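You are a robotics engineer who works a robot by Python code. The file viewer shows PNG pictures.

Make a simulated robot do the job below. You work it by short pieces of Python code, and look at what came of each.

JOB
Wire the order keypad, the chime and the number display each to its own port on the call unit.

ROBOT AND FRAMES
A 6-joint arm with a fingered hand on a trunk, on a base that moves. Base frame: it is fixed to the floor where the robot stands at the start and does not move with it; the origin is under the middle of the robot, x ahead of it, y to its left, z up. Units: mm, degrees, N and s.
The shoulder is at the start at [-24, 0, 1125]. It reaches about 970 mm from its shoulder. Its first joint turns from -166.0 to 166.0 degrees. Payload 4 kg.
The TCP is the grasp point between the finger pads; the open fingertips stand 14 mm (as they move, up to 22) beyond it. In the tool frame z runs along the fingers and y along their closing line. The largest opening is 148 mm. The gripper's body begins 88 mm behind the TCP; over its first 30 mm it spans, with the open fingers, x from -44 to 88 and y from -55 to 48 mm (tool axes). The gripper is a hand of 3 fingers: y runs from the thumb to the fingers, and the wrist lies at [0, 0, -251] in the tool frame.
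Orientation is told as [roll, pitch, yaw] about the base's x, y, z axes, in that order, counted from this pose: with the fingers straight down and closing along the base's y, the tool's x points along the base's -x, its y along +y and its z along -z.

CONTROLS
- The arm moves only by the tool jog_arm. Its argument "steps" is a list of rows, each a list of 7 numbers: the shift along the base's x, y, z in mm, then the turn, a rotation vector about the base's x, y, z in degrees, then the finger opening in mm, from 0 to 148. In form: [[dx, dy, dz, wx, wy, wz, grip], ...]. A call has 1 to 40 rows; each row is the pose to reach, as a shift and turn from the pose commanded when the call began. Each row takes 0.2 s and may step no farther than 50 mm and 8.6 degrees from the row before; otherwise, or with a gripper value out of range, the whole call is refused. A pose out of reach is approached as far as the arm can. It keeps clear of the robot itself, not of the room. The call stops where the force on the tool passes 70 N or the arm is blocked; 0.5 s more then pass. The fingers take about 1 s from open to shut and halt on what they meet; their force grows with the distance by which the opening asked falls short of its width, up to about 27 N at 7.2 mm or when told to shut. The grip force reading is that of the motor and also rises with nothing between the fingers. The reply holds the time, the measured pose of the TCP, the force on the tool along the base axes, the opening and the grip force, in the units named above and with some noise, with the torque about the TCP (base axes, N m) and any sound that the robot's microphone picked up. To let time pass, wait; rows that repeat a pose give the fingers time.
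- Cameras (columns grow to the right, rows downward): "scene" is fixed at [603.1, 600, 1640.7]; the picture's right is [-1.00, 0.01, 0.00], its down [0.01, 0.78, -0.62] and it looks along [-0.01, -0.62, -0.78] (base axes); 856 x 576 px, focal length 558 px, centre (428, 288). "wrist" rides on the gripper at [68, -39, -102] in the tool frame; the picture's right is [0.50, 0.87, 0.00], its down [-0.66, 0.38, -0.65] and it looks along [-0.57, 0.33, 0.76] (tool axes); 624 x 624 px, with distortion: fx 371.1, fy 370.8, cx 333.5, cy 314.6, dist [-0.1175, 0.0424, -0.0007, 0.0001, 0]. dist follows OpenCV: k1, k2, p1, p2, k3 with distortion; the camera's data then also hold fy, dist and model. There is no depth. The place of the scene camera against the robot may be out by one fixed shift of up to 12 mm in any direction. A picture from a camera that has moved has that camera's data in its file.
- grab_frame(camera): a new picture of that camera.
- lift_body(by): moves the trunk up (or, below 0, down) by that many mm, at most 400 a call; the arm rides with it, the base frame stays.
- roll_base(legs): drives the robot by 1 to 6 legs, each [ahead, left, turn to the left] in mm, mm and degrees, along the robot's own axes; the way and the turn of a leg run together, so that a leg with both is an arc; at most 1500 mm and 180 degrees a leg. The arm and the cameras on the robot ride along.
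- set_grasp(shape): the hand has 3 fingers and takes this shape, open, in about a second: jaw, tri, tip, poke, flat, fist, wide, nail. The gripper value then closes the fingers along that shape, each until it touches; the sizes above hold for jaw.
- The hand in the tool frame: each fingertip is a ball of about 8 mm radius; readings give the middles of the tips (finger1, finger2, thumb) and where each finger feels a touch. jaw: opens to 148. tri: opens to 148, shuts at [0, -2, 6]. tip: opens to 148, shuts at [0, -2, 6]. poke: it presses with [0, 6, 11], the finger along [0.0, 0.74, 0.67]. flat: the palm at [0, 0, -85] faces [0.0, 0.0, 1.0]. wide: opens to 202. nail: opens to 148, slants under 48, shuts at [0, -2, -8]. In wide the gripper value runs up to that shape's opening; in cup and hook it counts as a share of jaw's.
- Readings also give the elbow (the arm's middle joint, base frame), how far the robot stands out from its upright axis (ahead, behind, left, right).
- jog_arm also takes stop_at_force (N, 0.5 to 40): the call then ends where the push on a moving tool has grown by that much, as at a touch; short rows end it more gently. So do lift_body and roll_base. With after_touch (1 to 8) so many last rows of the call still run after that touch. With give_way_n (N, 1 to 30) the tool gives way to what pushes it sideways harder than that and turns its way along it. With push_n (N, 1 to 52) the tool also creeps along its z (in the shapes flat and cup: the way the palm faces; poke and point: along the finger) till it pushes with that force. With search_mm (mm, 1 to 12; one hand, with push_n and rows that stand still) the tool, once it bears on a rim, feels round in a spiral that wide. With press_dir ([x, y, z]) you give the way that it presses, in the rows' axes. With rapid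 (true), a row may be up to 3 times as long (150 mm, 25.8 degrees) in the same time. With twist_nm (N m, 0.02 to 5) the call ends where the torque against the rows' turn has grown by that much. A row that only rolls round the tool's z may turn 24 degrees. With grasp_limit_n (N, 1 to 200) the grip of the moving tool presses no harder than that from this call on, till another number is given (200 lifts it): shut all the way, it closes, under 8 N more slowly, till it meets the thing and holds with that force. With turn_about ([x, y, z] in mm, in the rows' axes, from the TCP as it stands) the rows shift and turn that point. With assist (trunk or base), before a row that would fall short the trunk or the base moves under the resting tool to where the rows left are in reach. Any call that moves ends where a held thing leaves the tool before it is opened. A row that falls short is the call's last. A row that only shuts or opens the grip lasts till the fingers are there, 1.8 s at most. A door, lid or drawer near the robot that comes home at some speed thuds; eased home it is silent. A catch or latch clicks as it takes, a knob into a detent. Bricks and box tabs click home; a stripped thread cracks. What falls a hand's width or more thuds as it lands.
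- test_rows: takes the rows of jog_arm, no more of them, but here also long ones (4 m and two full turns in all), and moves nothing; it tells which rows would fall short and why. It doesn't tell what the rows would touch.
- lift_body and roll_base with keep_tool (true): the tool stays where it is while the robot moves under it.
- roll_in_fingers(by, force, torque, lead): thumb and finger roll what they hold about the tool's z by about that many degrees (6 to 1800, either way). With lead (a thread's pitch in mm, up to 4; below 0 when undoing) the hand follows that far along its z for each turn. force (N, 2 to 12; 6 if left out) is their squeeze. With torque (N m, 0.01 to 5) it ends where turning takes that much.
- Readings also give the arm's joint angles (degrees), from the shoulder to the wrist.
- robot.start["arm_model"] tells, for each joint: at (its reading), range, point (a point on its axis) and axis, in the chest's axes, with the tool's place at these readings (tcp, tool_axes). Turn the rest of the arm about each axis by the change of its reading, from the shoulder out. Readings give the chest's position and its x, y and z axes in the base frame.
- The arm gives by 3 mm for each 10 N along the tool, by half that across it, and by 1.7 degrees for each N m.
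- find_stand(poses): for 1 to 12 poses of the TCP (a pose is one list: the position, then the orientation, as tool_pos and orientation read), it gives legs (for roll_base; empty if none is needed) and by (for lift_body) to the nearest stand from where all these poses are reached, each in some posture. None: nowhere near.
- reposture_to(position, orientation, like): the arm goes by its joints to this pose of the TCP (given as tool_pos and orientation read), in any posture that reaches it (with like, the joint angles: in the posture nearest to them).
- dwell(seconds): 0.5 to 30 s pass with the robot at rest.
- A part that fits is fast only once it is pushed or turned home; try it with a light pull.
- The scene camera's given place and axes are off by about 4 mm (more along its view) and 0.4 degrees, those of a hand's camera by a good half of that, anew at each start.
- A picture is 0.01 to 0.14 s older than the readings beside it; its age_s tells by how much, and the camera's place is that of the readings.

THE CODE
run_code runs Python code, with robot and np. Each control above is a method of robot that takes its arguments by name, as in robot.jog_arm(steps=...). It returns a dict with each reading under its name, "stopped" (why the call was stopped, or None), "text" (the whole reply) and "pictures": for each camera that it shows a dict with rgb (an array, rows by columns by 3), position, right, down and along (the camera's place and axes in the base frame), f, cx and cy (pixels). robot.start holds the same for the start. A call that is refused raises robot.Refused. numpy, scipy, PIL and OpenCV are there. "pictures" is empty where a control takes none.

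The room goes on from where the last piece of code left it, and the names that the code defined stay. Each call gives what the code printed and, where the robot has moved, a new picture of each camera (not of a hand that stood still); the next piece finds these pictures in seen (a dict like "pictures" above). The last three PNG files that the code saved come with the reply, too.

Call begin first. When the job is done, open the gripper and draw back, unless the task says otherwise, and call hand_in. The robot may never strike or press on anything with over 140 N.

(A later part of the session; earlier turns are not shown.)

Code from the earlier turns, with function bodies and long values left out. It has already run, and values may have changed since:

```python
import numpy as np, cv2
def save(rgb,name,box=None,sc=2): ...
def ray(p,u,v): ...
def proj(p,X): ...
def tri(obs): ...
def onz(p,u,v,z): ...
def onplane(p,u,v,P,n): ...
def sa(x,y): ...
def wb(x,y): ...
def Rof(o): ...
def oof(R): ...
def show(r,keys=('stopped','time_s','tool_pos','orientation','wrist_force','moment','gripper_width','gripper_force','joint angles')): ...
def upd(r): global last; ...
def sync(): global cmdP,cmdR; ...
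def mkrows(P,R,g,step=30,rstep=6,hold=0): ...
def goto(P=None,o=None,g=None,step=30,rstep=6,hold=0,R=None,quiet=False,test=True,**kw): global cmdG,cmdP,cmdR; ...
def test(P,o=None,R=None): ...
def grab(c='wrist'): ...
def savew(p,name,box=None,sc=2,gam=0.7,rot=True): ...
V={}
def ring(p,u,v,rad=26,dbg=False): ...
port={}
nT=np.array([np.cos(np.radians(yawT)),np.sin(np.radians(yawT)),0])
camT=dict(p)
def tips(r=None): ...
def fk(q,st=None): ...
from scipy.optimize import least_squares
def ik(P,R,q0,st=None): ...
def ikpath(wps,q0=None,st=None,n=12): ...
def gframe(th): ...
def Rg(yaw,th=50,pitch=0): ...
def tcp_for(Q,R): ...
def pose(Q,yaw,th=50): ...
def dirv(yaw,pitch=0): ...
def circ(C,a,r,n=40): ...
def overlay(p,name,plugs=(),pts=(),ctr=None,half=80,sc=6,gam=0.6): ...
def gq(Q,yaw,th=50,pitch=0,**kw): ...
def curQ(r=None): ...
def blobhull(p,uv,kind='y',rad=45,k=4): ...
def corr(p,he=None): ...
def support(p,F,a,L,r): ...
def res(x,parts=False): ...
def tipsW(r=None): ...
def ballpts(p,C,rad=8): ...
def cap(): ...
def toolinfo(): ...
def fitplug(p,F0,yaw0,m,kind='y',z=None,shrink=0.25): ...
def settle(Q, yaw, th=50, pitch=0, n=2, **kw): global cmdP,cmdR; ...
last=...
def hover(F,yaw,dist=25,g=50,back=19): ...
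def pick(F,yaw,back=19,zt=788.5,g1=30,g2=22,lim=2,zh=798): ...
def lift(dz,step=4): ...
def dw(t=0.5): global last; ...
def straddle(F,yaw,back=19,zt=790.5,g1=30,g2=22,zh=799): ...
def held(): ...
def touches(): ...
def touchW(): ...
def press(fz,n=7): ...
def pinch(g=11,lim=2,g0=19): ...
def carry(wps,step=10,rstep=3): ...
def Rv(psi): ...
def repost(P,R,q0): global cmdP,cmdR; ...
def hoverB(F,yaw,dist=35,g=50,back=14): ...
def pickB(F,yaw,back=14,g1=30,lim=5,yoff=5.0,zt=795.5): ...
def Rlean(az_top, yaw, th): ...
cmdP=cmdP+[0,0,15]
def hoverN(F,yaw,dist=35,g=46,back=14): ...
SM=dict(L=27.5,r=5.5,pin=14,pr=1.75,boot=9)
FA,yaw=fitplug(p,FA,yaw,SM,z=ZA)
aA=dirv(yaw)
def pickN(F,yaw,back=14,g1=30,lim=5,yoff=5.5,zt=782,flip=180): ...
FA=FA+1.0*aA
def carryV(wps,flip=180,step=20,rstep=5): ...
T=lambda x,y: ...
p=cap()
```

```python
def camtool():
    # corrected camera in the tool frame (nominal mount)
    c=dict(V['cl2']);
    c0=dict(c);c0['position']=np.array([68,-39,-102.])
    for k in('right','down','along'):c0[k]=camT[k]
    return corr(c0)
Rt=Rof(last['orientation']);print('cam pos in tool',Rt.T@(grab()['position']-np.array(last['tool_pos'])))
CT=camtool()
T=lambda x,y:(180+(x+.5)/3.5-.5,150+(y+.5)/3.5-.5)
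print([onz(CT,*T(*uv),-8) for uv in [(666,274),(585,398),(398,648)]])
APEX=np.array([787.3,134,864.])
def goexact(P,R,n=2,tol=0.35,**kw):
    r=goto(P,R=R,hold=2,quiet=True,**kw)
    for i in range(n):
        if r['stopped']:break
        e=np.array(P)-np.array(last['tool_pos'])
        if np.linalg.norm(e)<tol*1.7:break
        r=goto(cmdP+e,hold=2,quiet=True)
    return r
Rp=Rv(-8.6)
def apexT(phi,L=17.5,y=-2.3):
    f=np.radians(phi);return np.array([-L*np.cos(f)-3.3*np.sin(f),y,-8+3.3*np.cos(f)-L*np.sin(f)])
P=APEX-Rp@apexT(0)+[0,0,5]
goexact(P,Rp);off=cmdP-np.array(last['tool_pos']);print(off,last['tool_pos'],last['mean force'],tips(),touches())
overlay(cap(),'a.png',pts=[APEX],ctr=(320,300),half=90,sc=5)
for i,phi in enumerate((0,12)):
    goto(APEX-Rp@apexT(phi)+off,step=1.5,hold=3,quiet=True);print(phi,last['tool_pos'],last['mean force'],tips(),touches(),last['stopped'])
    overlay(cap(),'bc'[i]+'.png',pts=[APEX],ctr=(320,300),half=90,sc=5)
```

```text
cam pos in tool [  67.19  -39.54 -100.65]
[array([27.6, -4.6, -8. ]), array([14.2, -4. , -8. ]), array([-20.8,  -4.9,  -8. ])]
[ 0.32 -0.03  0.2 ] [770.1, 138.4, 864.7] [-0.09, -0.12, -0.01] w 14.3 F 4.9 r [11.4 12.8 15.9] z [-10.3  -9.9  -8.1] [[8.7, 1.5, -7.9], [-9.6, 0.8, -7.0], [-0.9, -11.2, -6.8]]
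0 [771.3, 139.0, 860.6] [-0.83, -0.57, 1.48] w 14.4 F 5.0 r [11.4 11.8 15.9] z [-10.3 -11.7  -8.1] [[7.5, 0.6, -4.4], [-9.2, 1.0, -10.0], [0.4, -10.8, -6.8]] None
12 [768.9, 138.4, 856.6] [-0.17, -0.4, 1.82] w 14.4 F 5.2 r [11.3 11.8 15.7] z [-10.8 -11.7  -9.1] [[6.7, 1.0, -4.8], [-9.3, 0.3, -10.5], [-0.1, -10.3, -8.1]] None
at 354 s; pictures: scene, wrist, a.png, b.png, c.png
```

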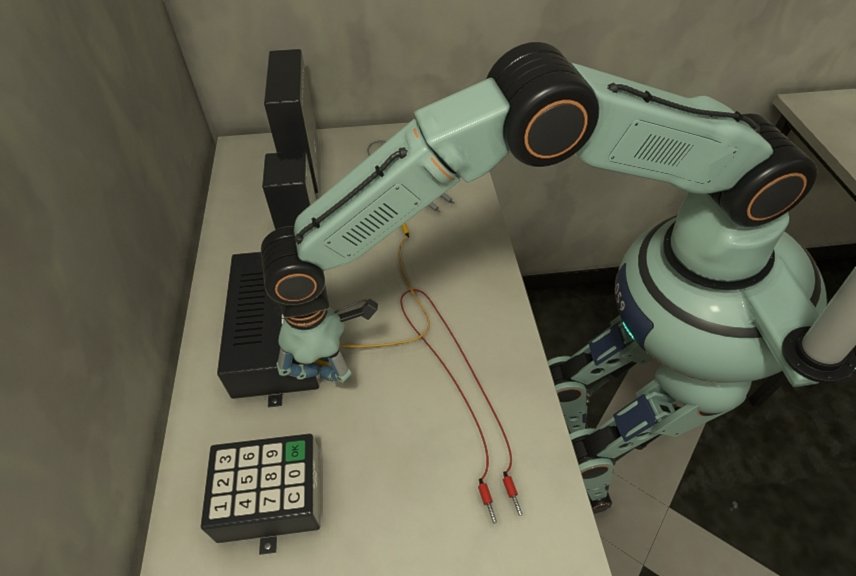

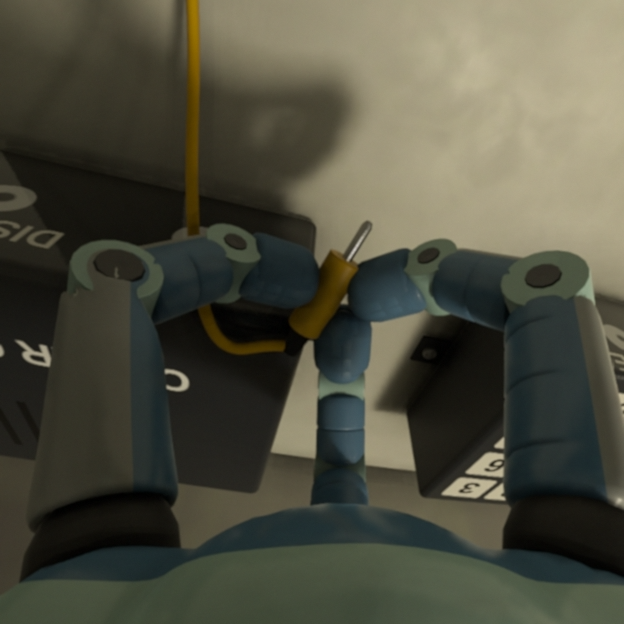

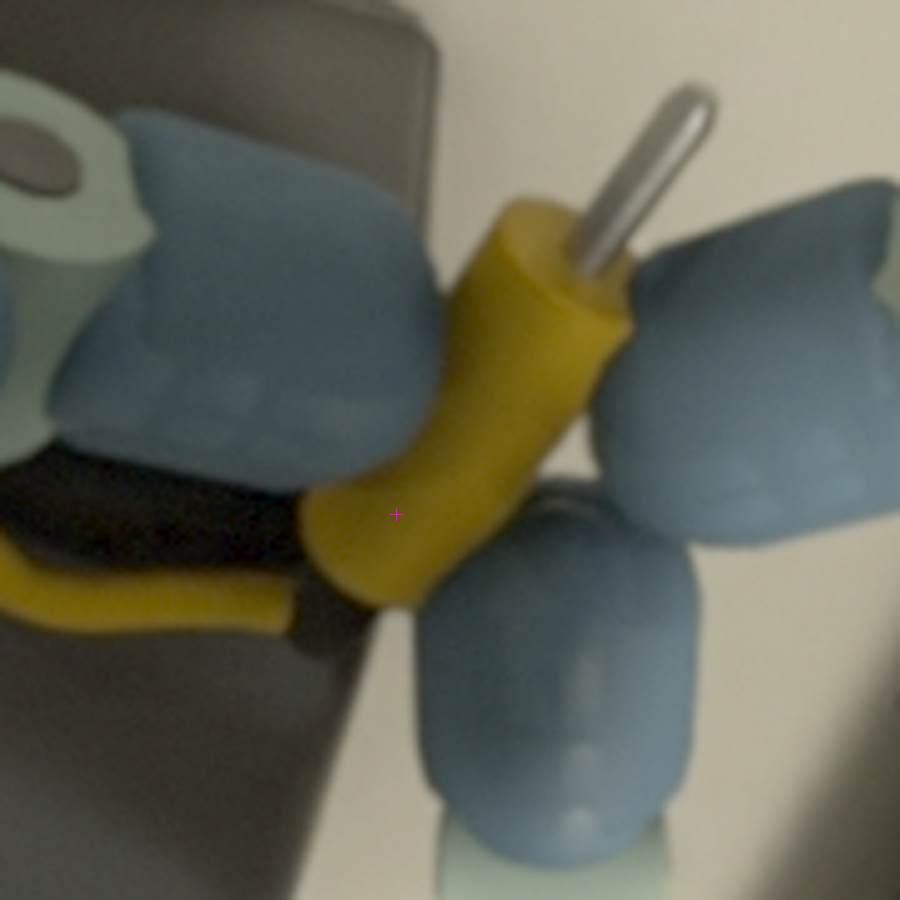

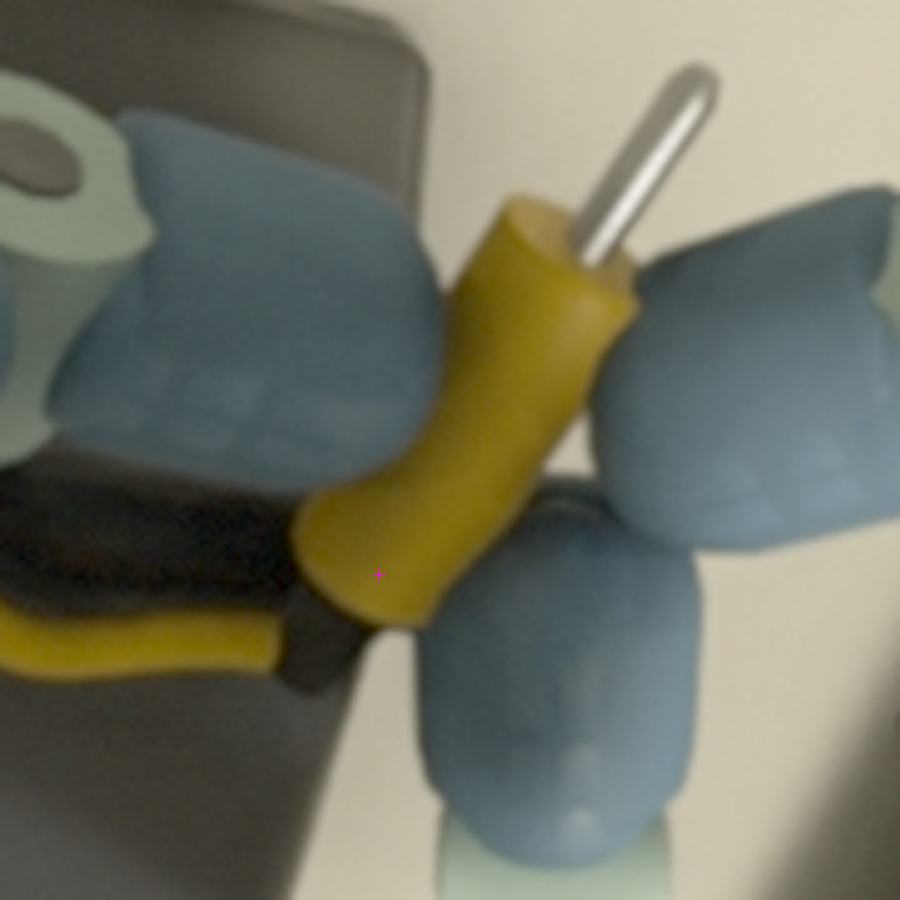

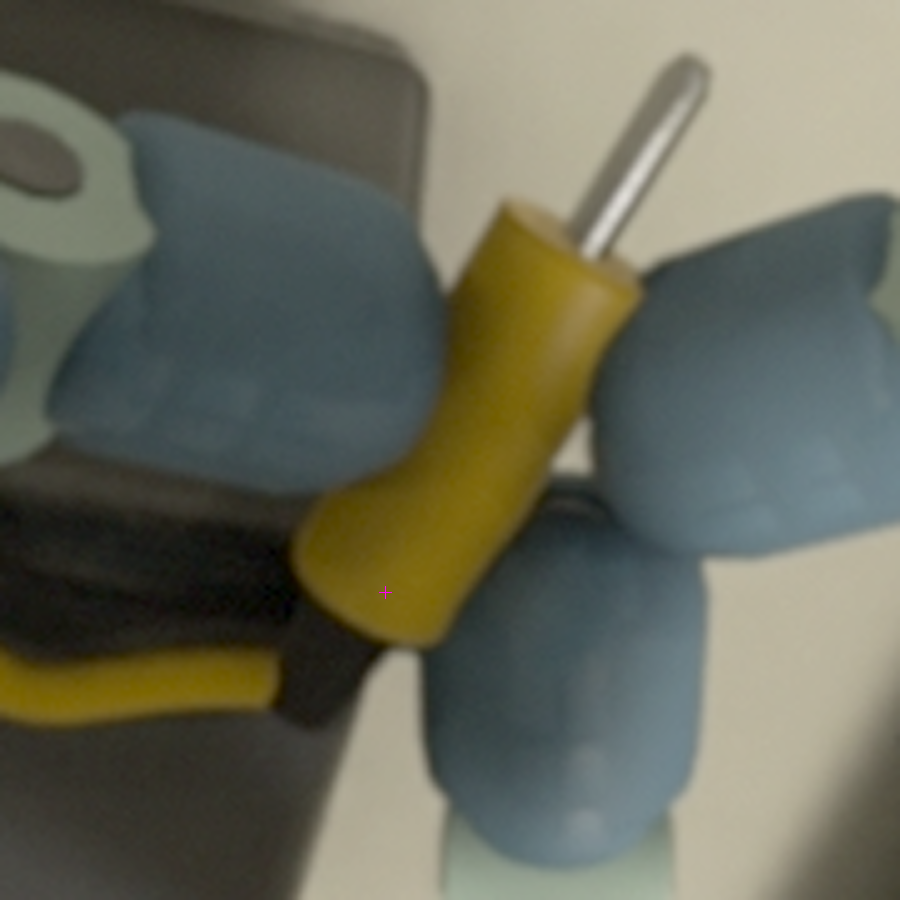

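```python
APEX[2]=866.3
for i,phi in enumerate((30,40,50)):
    goto(APEX-Rp@apexT(phi,L=17,y=-2.3)+off,step=1.2,hold=3,quiet=True);print(phi,last['tool_pos'],last['mean force'],tips(),touches(),last['stopped'])
    overlay(cap(),'abc'[i]+'.png',pts=[APEX],ctr=(320,300),half=90,sc=5)
    if last['stopped'] or np.linalg.norm(last['mean force'])>6: break
```

```text
30 [771.2, 139.0, 853.7] [-1.86, -0.53, 1.19] w 14.1 F 5.2 r [11.3 11.8 15.7] z [-10.8 -11.7  -9.1] [[6.3, 0.4, -3.9], [-8.3, 1.7, -11.0], [-0.5, -10.9, -7.7]] None
40 [773.0, 139.7, 850.3] [-2.13, -0.64, 0.27] w 14.0 F 4.6 r [11.5 11.2 17.6] z [-10.2 -10.9  -7.7] [[5.5, 0.7, -2.9], [-7.7, 0.4, -12.0], [0.1, -10.8, -7.9]] None
50 [773.5, 138.1, 847.3] [-0.2, -0.25, 0.1] w 13.7 F 3.4 r [11.6 13.1 16.4] z [-9.2 -8.5 -8.3] [[7.3, 1.0, -3.7], [-6.2, 1.8, -13.6], [0.7, -9.9, -8.4]] None
at 358 s; pictures: scene, wrist, a.png, b.png, c.png
```

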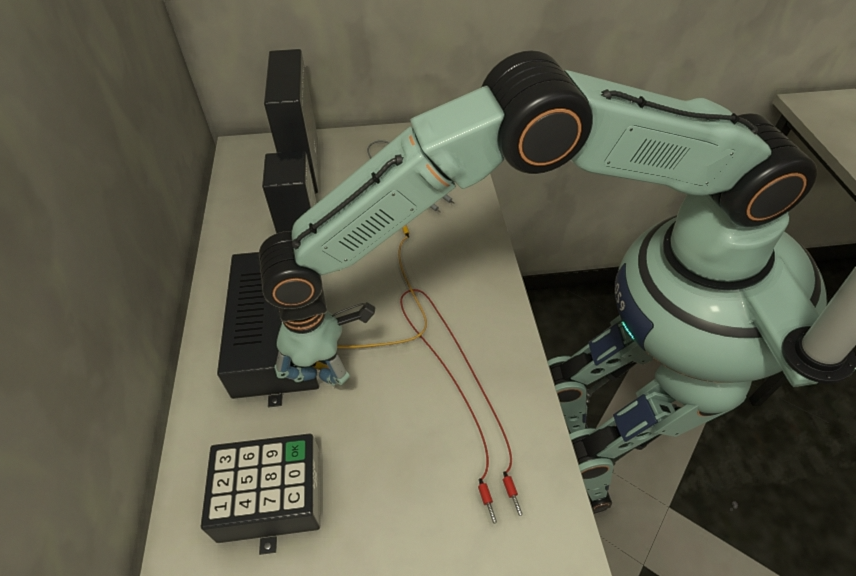

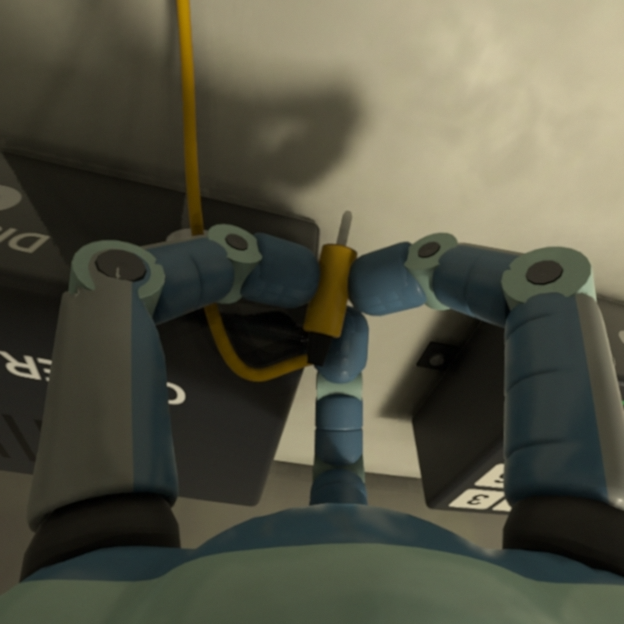

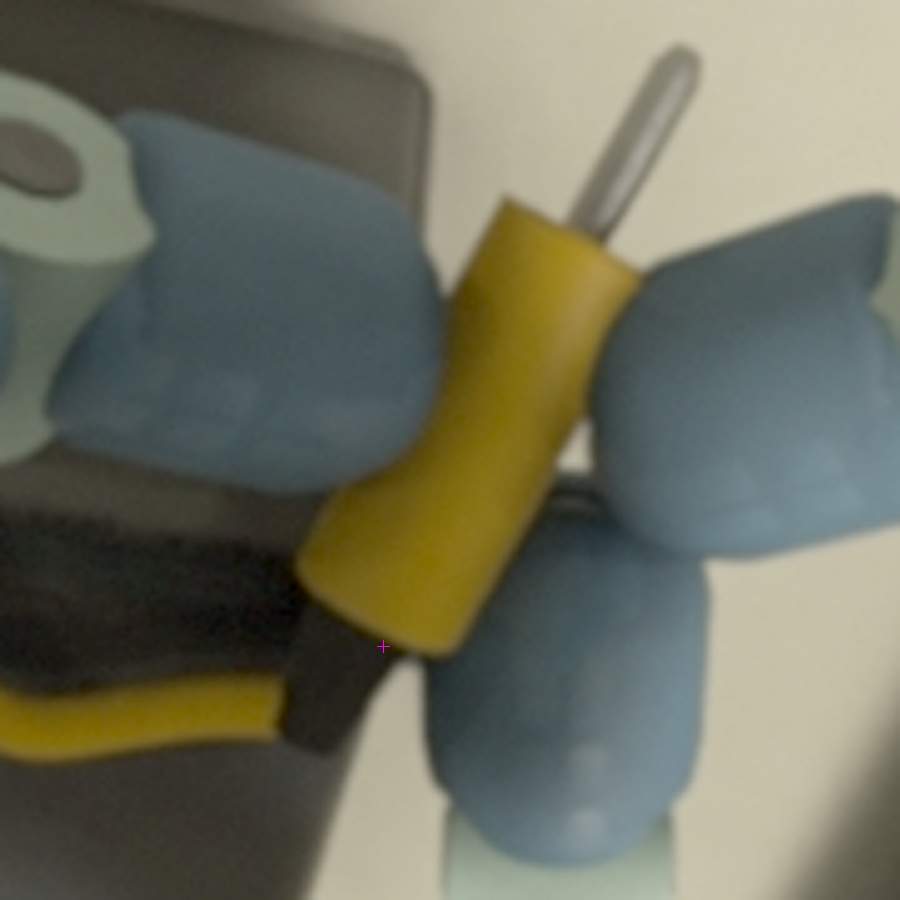

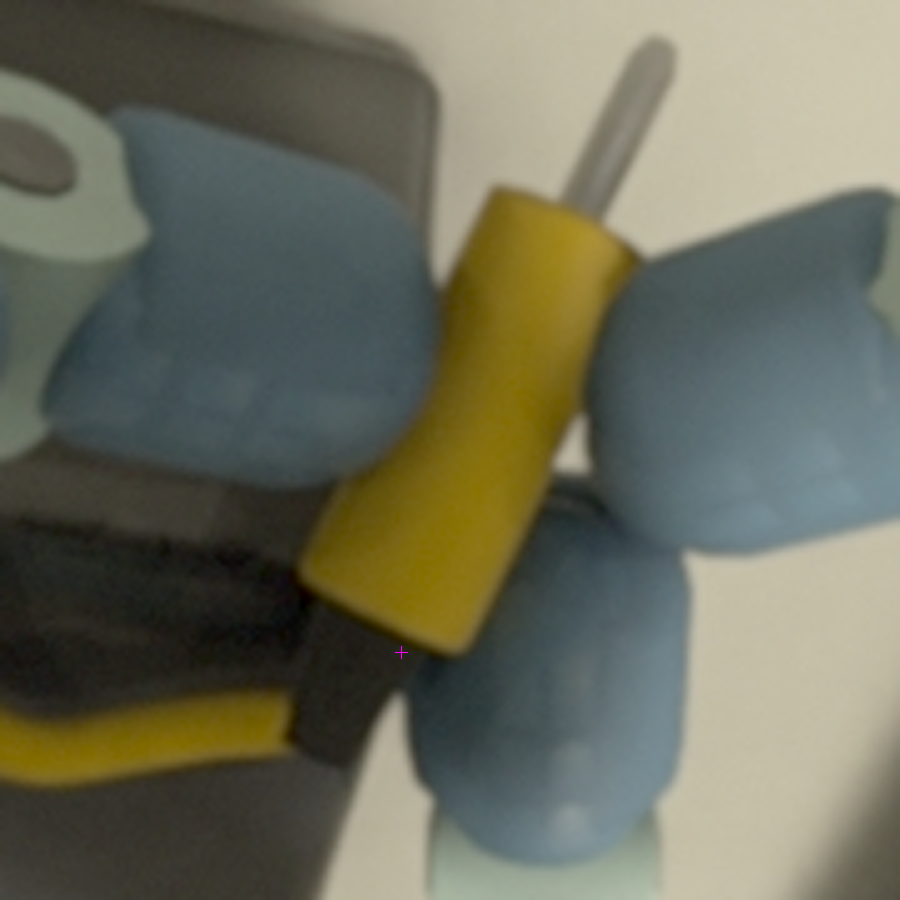

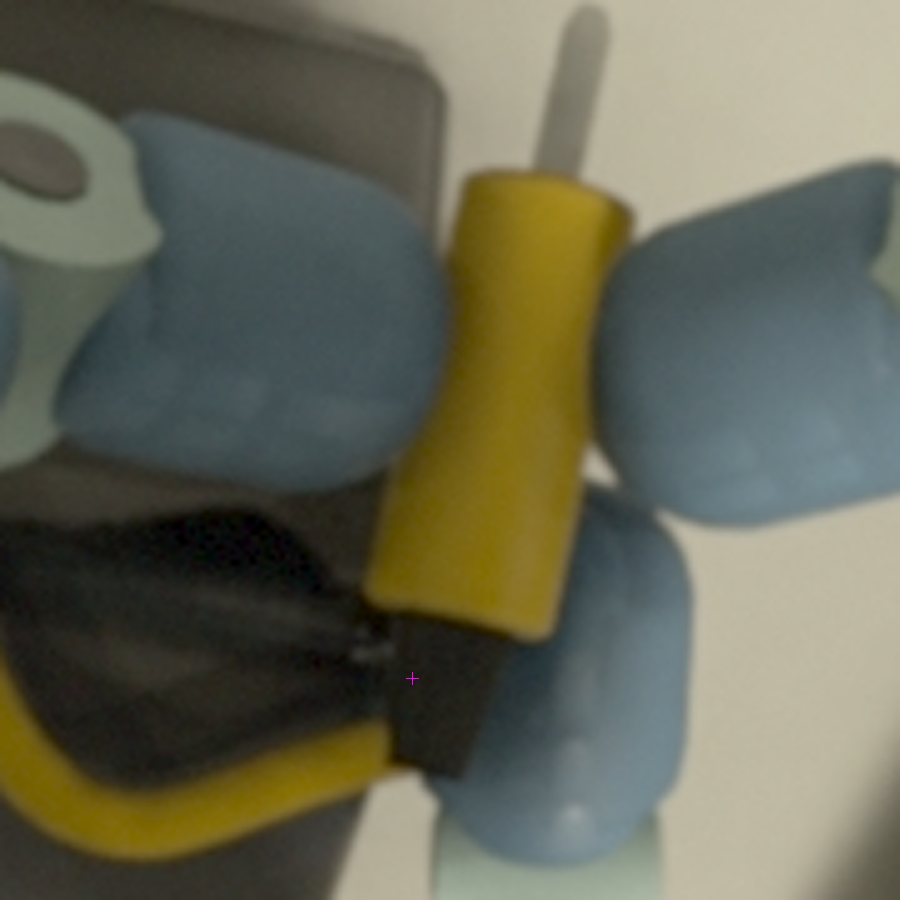

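```python
dw(1);print(tips(),touches(),last['mean force'])
goto(cmdP+Rp@np.array([8,4,-6.]),step=2,hold=3,quiet=True);print(tips(),touches(),last['fingertips'],last['mean force'])
def cyl_from_touch(tc,d0=None):
    pass
p=cap();Tf=overlay(p,'a.png',ctr=(335,290),half=100,sc=5)
```

```text
w 13.7 F 3.4 r [11.6 12.4 16.4] z [ -9.2 -10.2  -8.3] [[7.9, 1.1, -5.0], [-7.2, 1.9, -13.0], [0.9, -9.6, -6.6]] [0.05, -0.22, -0.1]
w 11.9 F 4.0 r [11.6 11.6 16. ] z [-8.9 -9.5 -7.3] [[6.2, 2.3, -6.1], [-4.7, 2.6, -13.1], [0.7, -8.5, -8.3]] [[9.3, 7.0, -8.9], [-9.2, 7.1, -9.5], [-0.5, -16.0, -7.3]] [0.03, -0.21, -0.09]
at 361 s; pictures: scene, wrist, a.png
```

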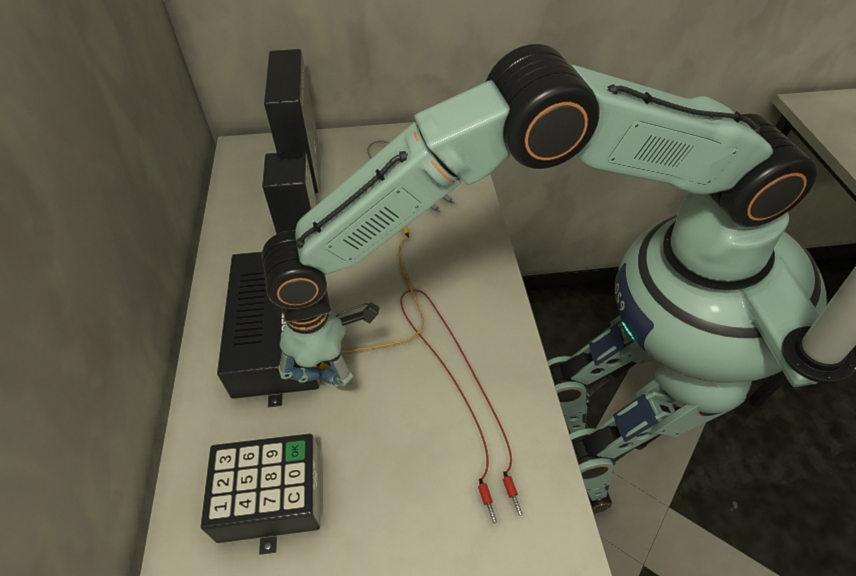

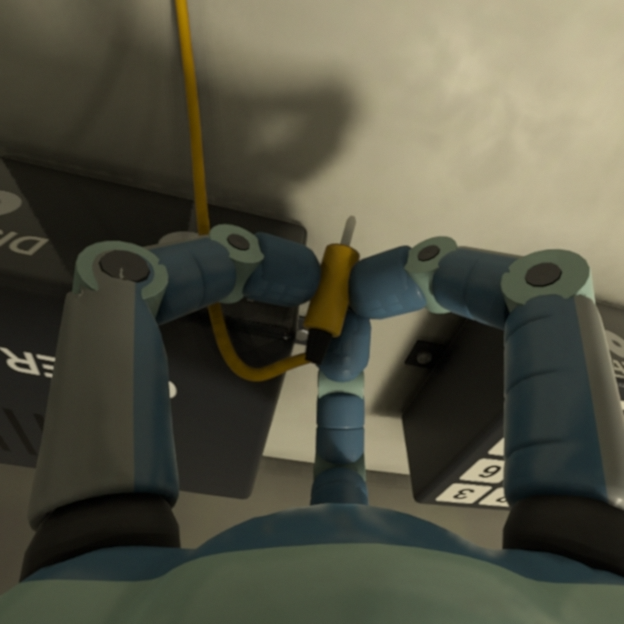

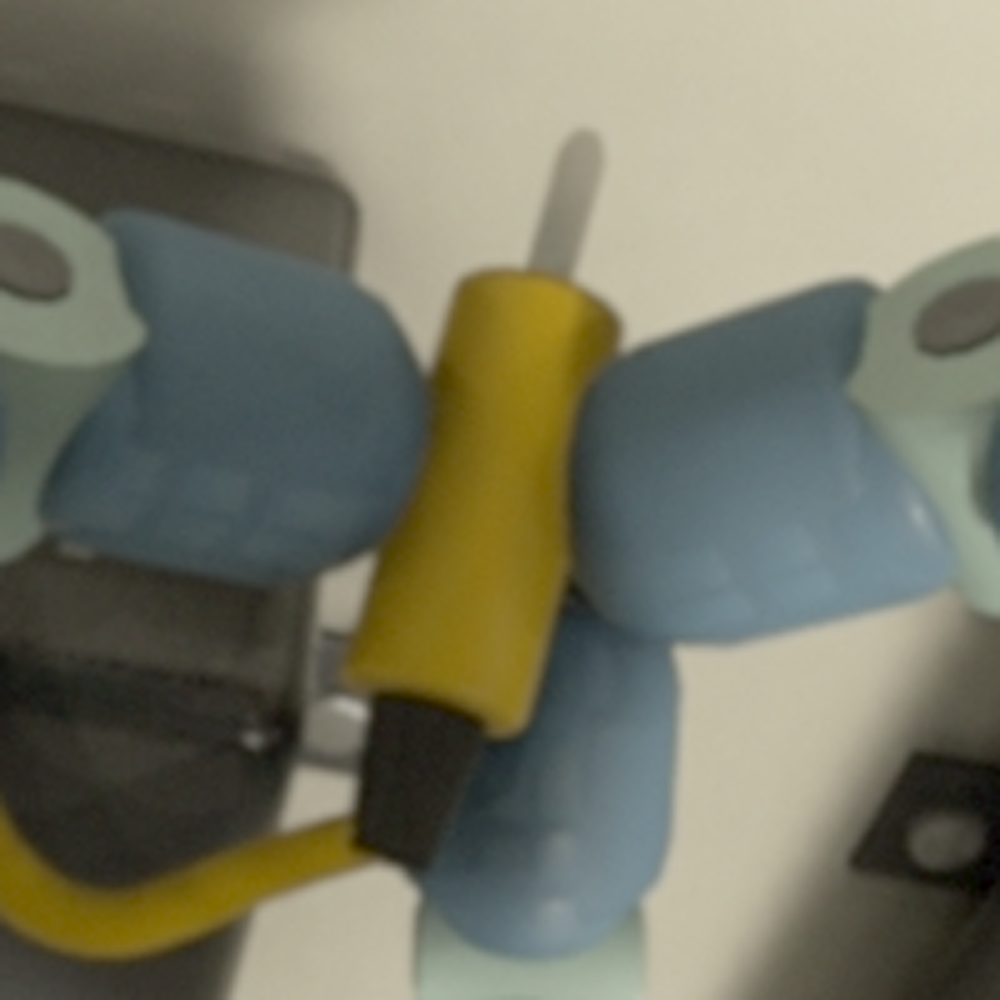

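```python
def meantouch(n=4):
    L=[]
    for i in range(n):
        dw(0.5);t=touches()
        if all(x is not None for x in t):L.append(t)
    return np.mean(L,0) if L else None
def fithand(feat,tc,m=SM,d0=(0.6,0,0.8),c0=(0,-3,-8),wt=2.0):
    # feat: list of (station behind the front face, pixel); returns front-face centre and direction in the tool frame
    d0=np.array(d0,float);d0/=np.linalg.norm(d0)
    def un(x):
        d=np.array([x[3],x[4],1.]);d/=np.linalg.norm(d);return x[:3],d
    def f(x):
        F,d=un(x);o=[(proj(CT,F-s*d)-np.array(uv)) for s,uv in feat]
        if tc is not None:o.append(wt*np.array([np.linalg.norm(np.cross(t-F,d))-m['r'] for t in tc]))
        return np.concatenate(o)
    o=least_squares(f,np.r_[np.array(c0)+14*d0,d0[0]/d0[2],d0[1]/d0[2]]);F,d=un(o.x)
    print('F',F,'d',d,'tilt from z %.1f az %.0f'%(np.degrees(np.arccos(d[2])),np.degrees(np.arctan2(d[1],d[0]))),'res',o.fun)
    if tc is not None:print('stations',[round((F-t)@d,1) for t in tc])
    return F,d
tc=meantouch();print(tc)
Fh,dh=fithand([(-12.25,Tf(583,150)),(27.5,Tf(438,700)),(36.5,Tf(397,852))],tc)
pt=dict(CT);pt['rgb']=p['rgb']
overlay(pt,'a.png',[(Fh,dh,SM)],ctr=(335,290),half=100,sc=5)
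```

```text
[[  6.05   2.07  -6.65]
 [ -4.92   1.77 -13.1 ]
 [  1.    -9.25  -8.35]]
F [11.5  -3.88  2.96] d [ 0.59 -0.07  0.81] tilt from z 36.2 az -6 res [-0.59 -0.27 -0.87  1.09 -0.03 -1.19 -0.28  0.3   2.27]
stations [np.float64(11.4), np.float64(23.0), np.float64(14.9)]
at 363 s; pictures: scene, wrist, a.png
```

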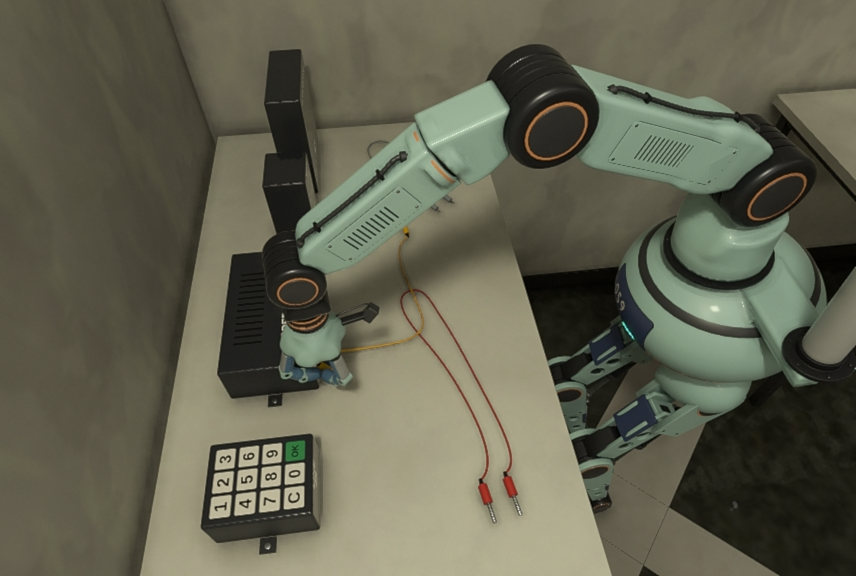

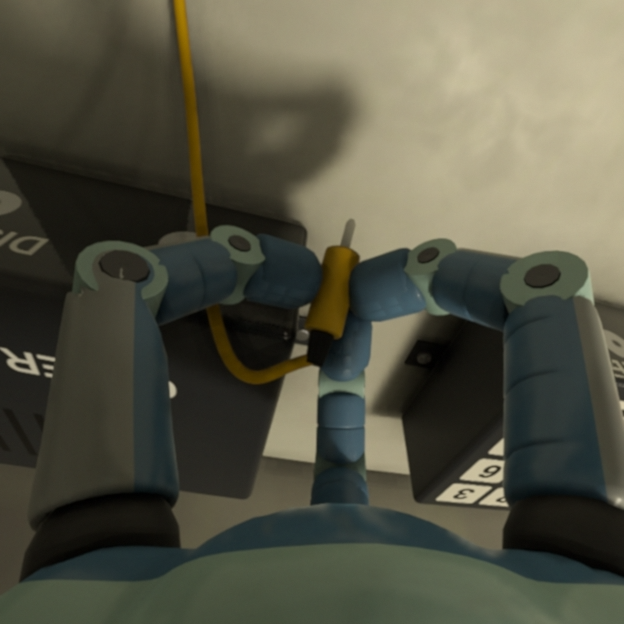

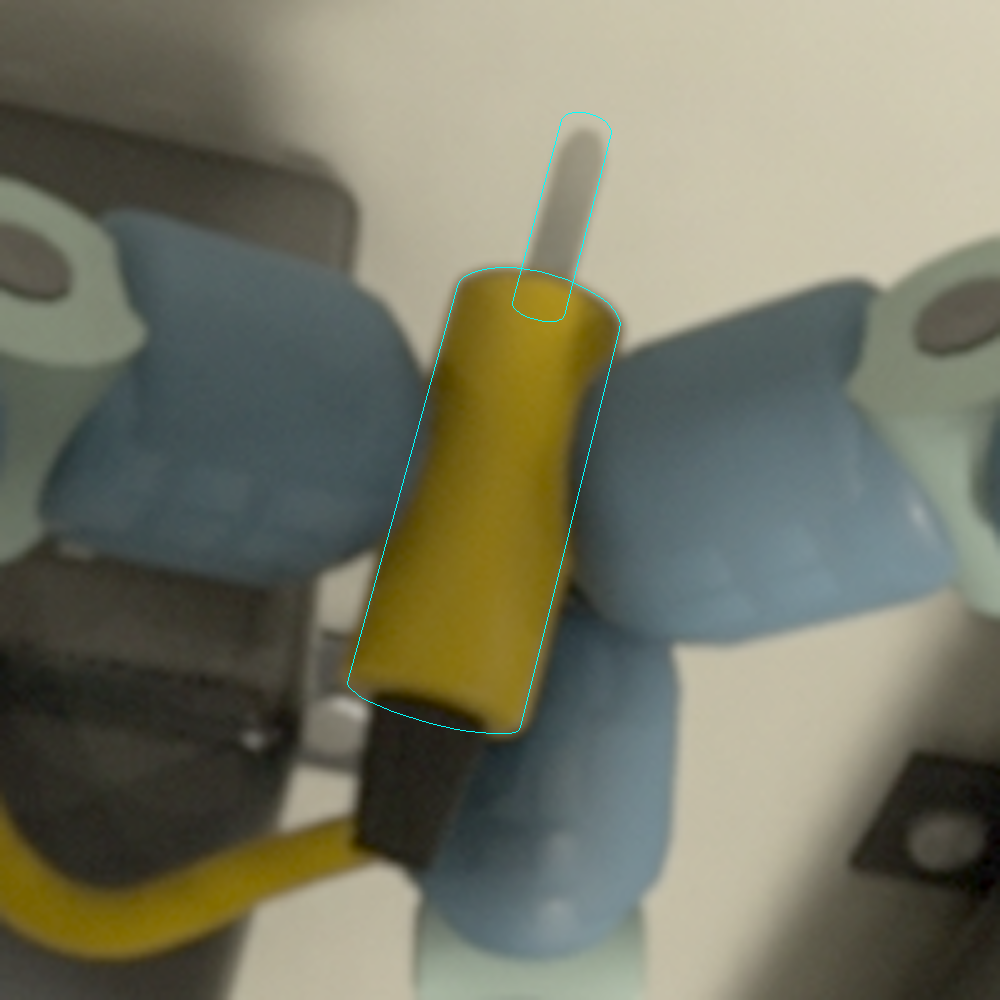

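```python
r=goto([755,140,890],step=10,hold=1,quiet=True)
for psi in (-70,-130,-185.6):
    r=goto([750,120,890],R=Rv(psi),step=10,rstep=6,hold=1,quiet=True);print(r['joint angles'],tips(),touches(),r['stopped'])
    assert held()
Rw=Rv(-185.6);tT=np.array([-nT[1],nT[0],0])
W0p=port['uK']+tT*20
def wallP(dist,z): P=W0p-nT*dist;P[2]=z;return P
goexact(wallP(26,871.5),Rw,step=8);off=cmdP-np.array(last['tool_pos']);print(off,tips(),touches())
overlay(cap(),'a.png',ctr=(335,280),half=100,sc=4.5)
for i,(d_,z) in enumerate([(16,873),(11,874.5)]):
    goto(wallP(d_,z)+off,step=1.2,hold=3,quiet=True);print(d_,last['tool_pos'],last['mean force'],tips(),touches(),last['stopped'])
    overlay(cap(),'bc'[i]+'.png',ctr=(335,280),half=100,sc=4.5)
    if last['stopped'] or np.linalg.norm(last['mean force'])>5: break
```

```text
[-6.4, 45.2, 0.0, 75.1, -0.9, 52.0, -7.0] w 11.2 F 5.5 r [11.7 10.3 15.1] z [-9.3 -9.6 -8.3] [[5.2, 2.1, -7.4], [-4.5, 1.6, -13.2], [1.2, -10.2, -7.8]] None
[-6.4, 45.2, 0.0, 75.0, -1.1, 52.2, 52.9] w 10.9 F 5.5 r [10.6 10.3 15.1] z [-8.5 -9.6 -8.3] [[4.8, 2.2, -6.1], [-5.1, 1.8, -12.9], [1.2, -9.4, -8.1]] None
[-6.4, 45.2, 0.0, 74.9, -1.0, 52.4, 108.6] w 11.2 F 5.1 r [10.6 10.3 15.1] z [-8.5 -9.6 -8.3] [[5.2, 1.5, -6.8], [-5.2, 1.2, -13.1], [0.3, -8.5, -7.9]] None
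[-0.56  0.05  0.  ] w 11.2 F 5.1 r [10.6 10.3 15.1] z [-8.5 -9.6 -8.3] [[5.0, 2.2, -7.0], [-5.2, 2.0, -13.0], [0.5, -9.2, -7.5]]
16 [774.0, 101.1, 873.1] [-0.61, -0.29, 0.45] w 11.3 F 5.0 r [10.6  9.  15.1] z [-8.5 -9.4 -8.3] [[4.9, 1.7, -6.5], [-3.6, 2.2, -12.7], [2.1, -8.9, -7.8]] None
11 [778.5, 103.4, 876.0] [-0.67, -0.49, 0.12] w 11.0 F 5.2 r [11.6 10.7 15.1] z [ -9.4 -10.   -8.3] [[6.0, 2.3, -6.8], [-3.3, 0.8, -11.7], [1.2, -9.2, -7.7]] None
at 379 s; pictures: scene, wrist, a.png, b.png, c.png
```

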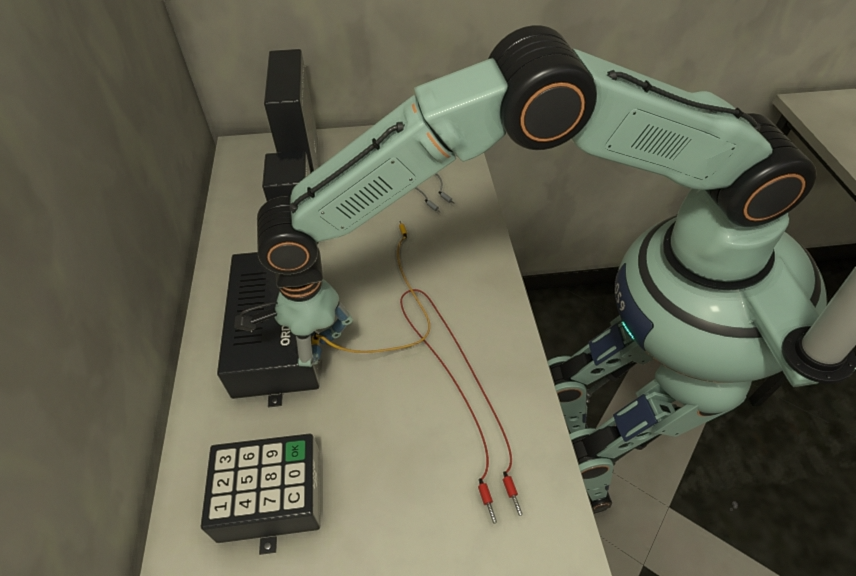

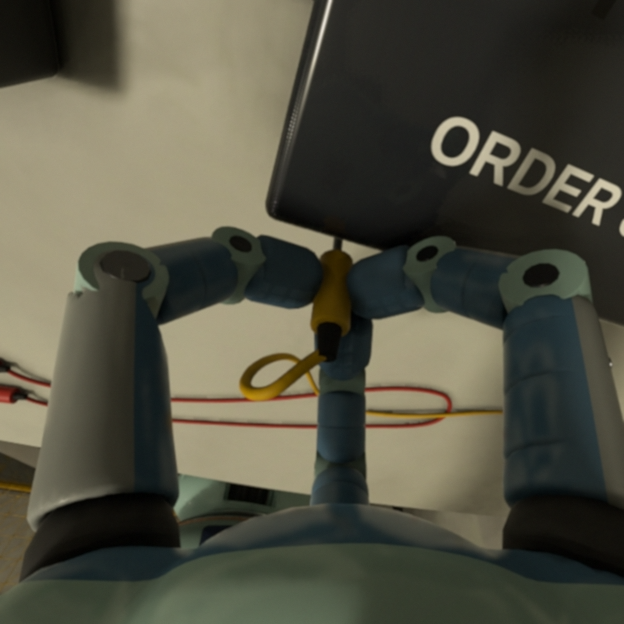

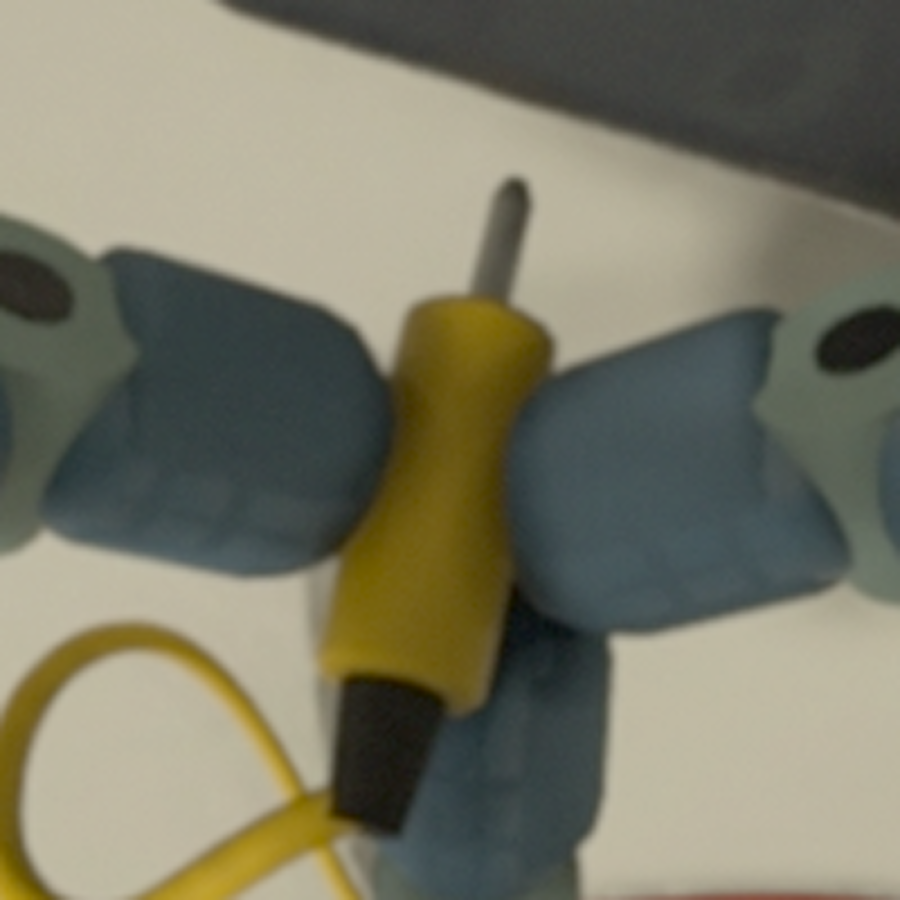

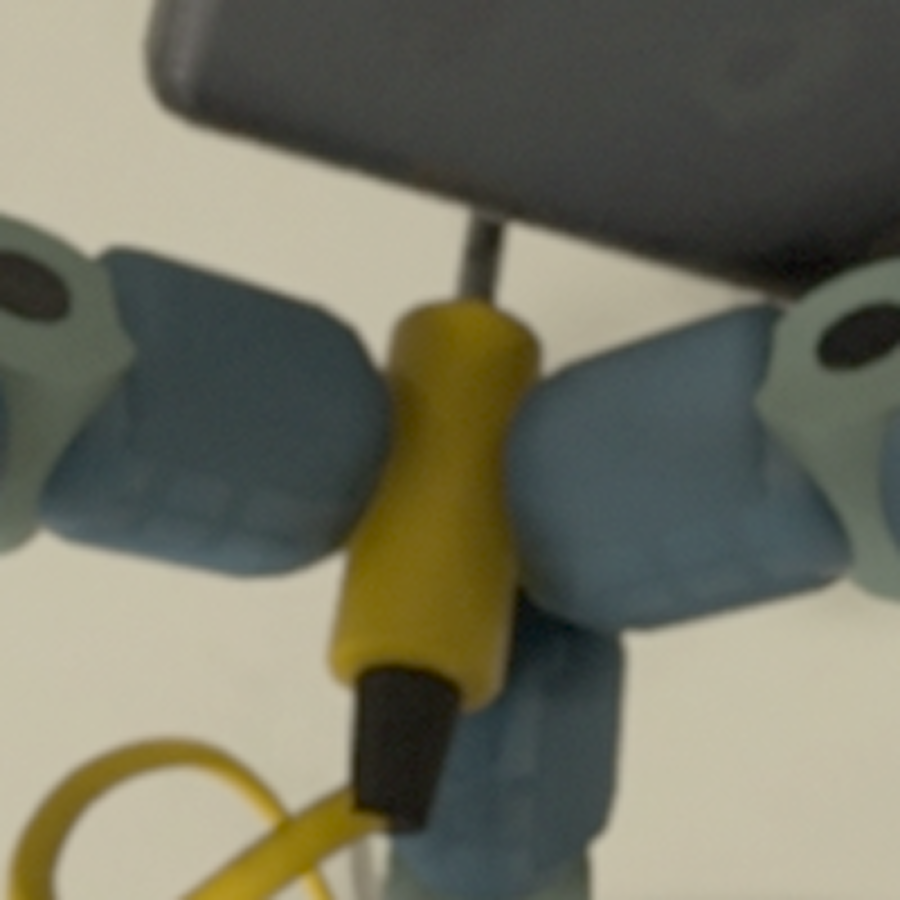

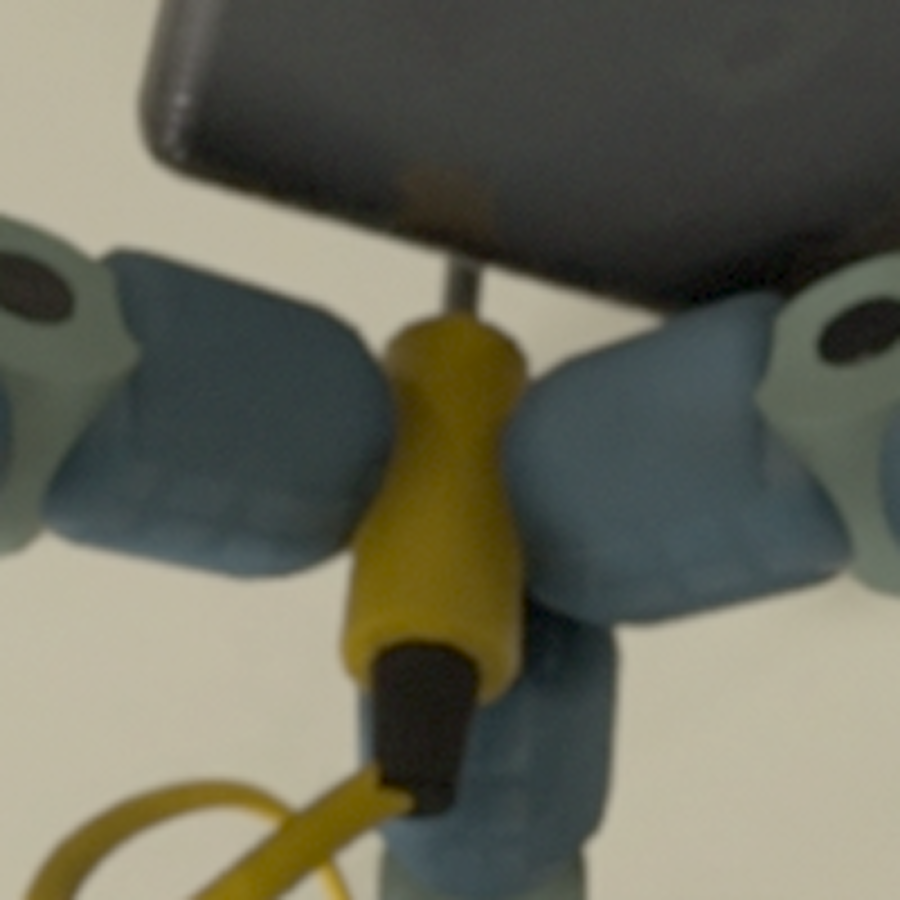

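```python
goto(cmdP-nT*25,step=4,hold=2,quiet=True);print(tips(),touches())
p=cap();overlay(p,'a.png',ctr=(335,290),half=80,sc=6)
for f in (8,12):
    goto(g=0,hold=3,quiet=True,grasp_limit_n=f);dw(2);print(tips(),touches(),last['fingertips'])
    p=cap();Tf=overlay(p,'b.png' if f==8 else 'c.png',ctr=(335,290),half=80,sc=6)
```

```text
w 10.9 F 4.0 r [11.6 10.8 15.1] z [ -9.4 -10.2  -8.3] [[5.8, 1.5, -6.8], [-1.9, 1.2, -12.2], [2.0, -9.8, -7.9]]
w 9.6 F 7.9 r [11.4 10.5 14.3] z [-10.2 -10.   -7.6] [[5.1, 2.8, -6.0], [-2.9, 2.1, -10.4], [0.7, -7.5, -8.0]] [[8.0, 8.1, -10.2], [-8.6, 6.0, -10.0], [0.2, -14.3, -7.6]]
w 9.2 F 11.9 r [10.5  8.9 14.3] z [-10.1 -10.8  -7.6] [[4.2, 3.1, -7.8], [-2.2, 0.7, -11.8], [0.7, -8.5, -8.0]] [[7.7, 7.1, -10.1], [-7.2, 5.3, -10.8], [0.2, -14.3, -7.6]]
at 387 s; pictures: scene, wrist, a.png, b.png, c.png
```

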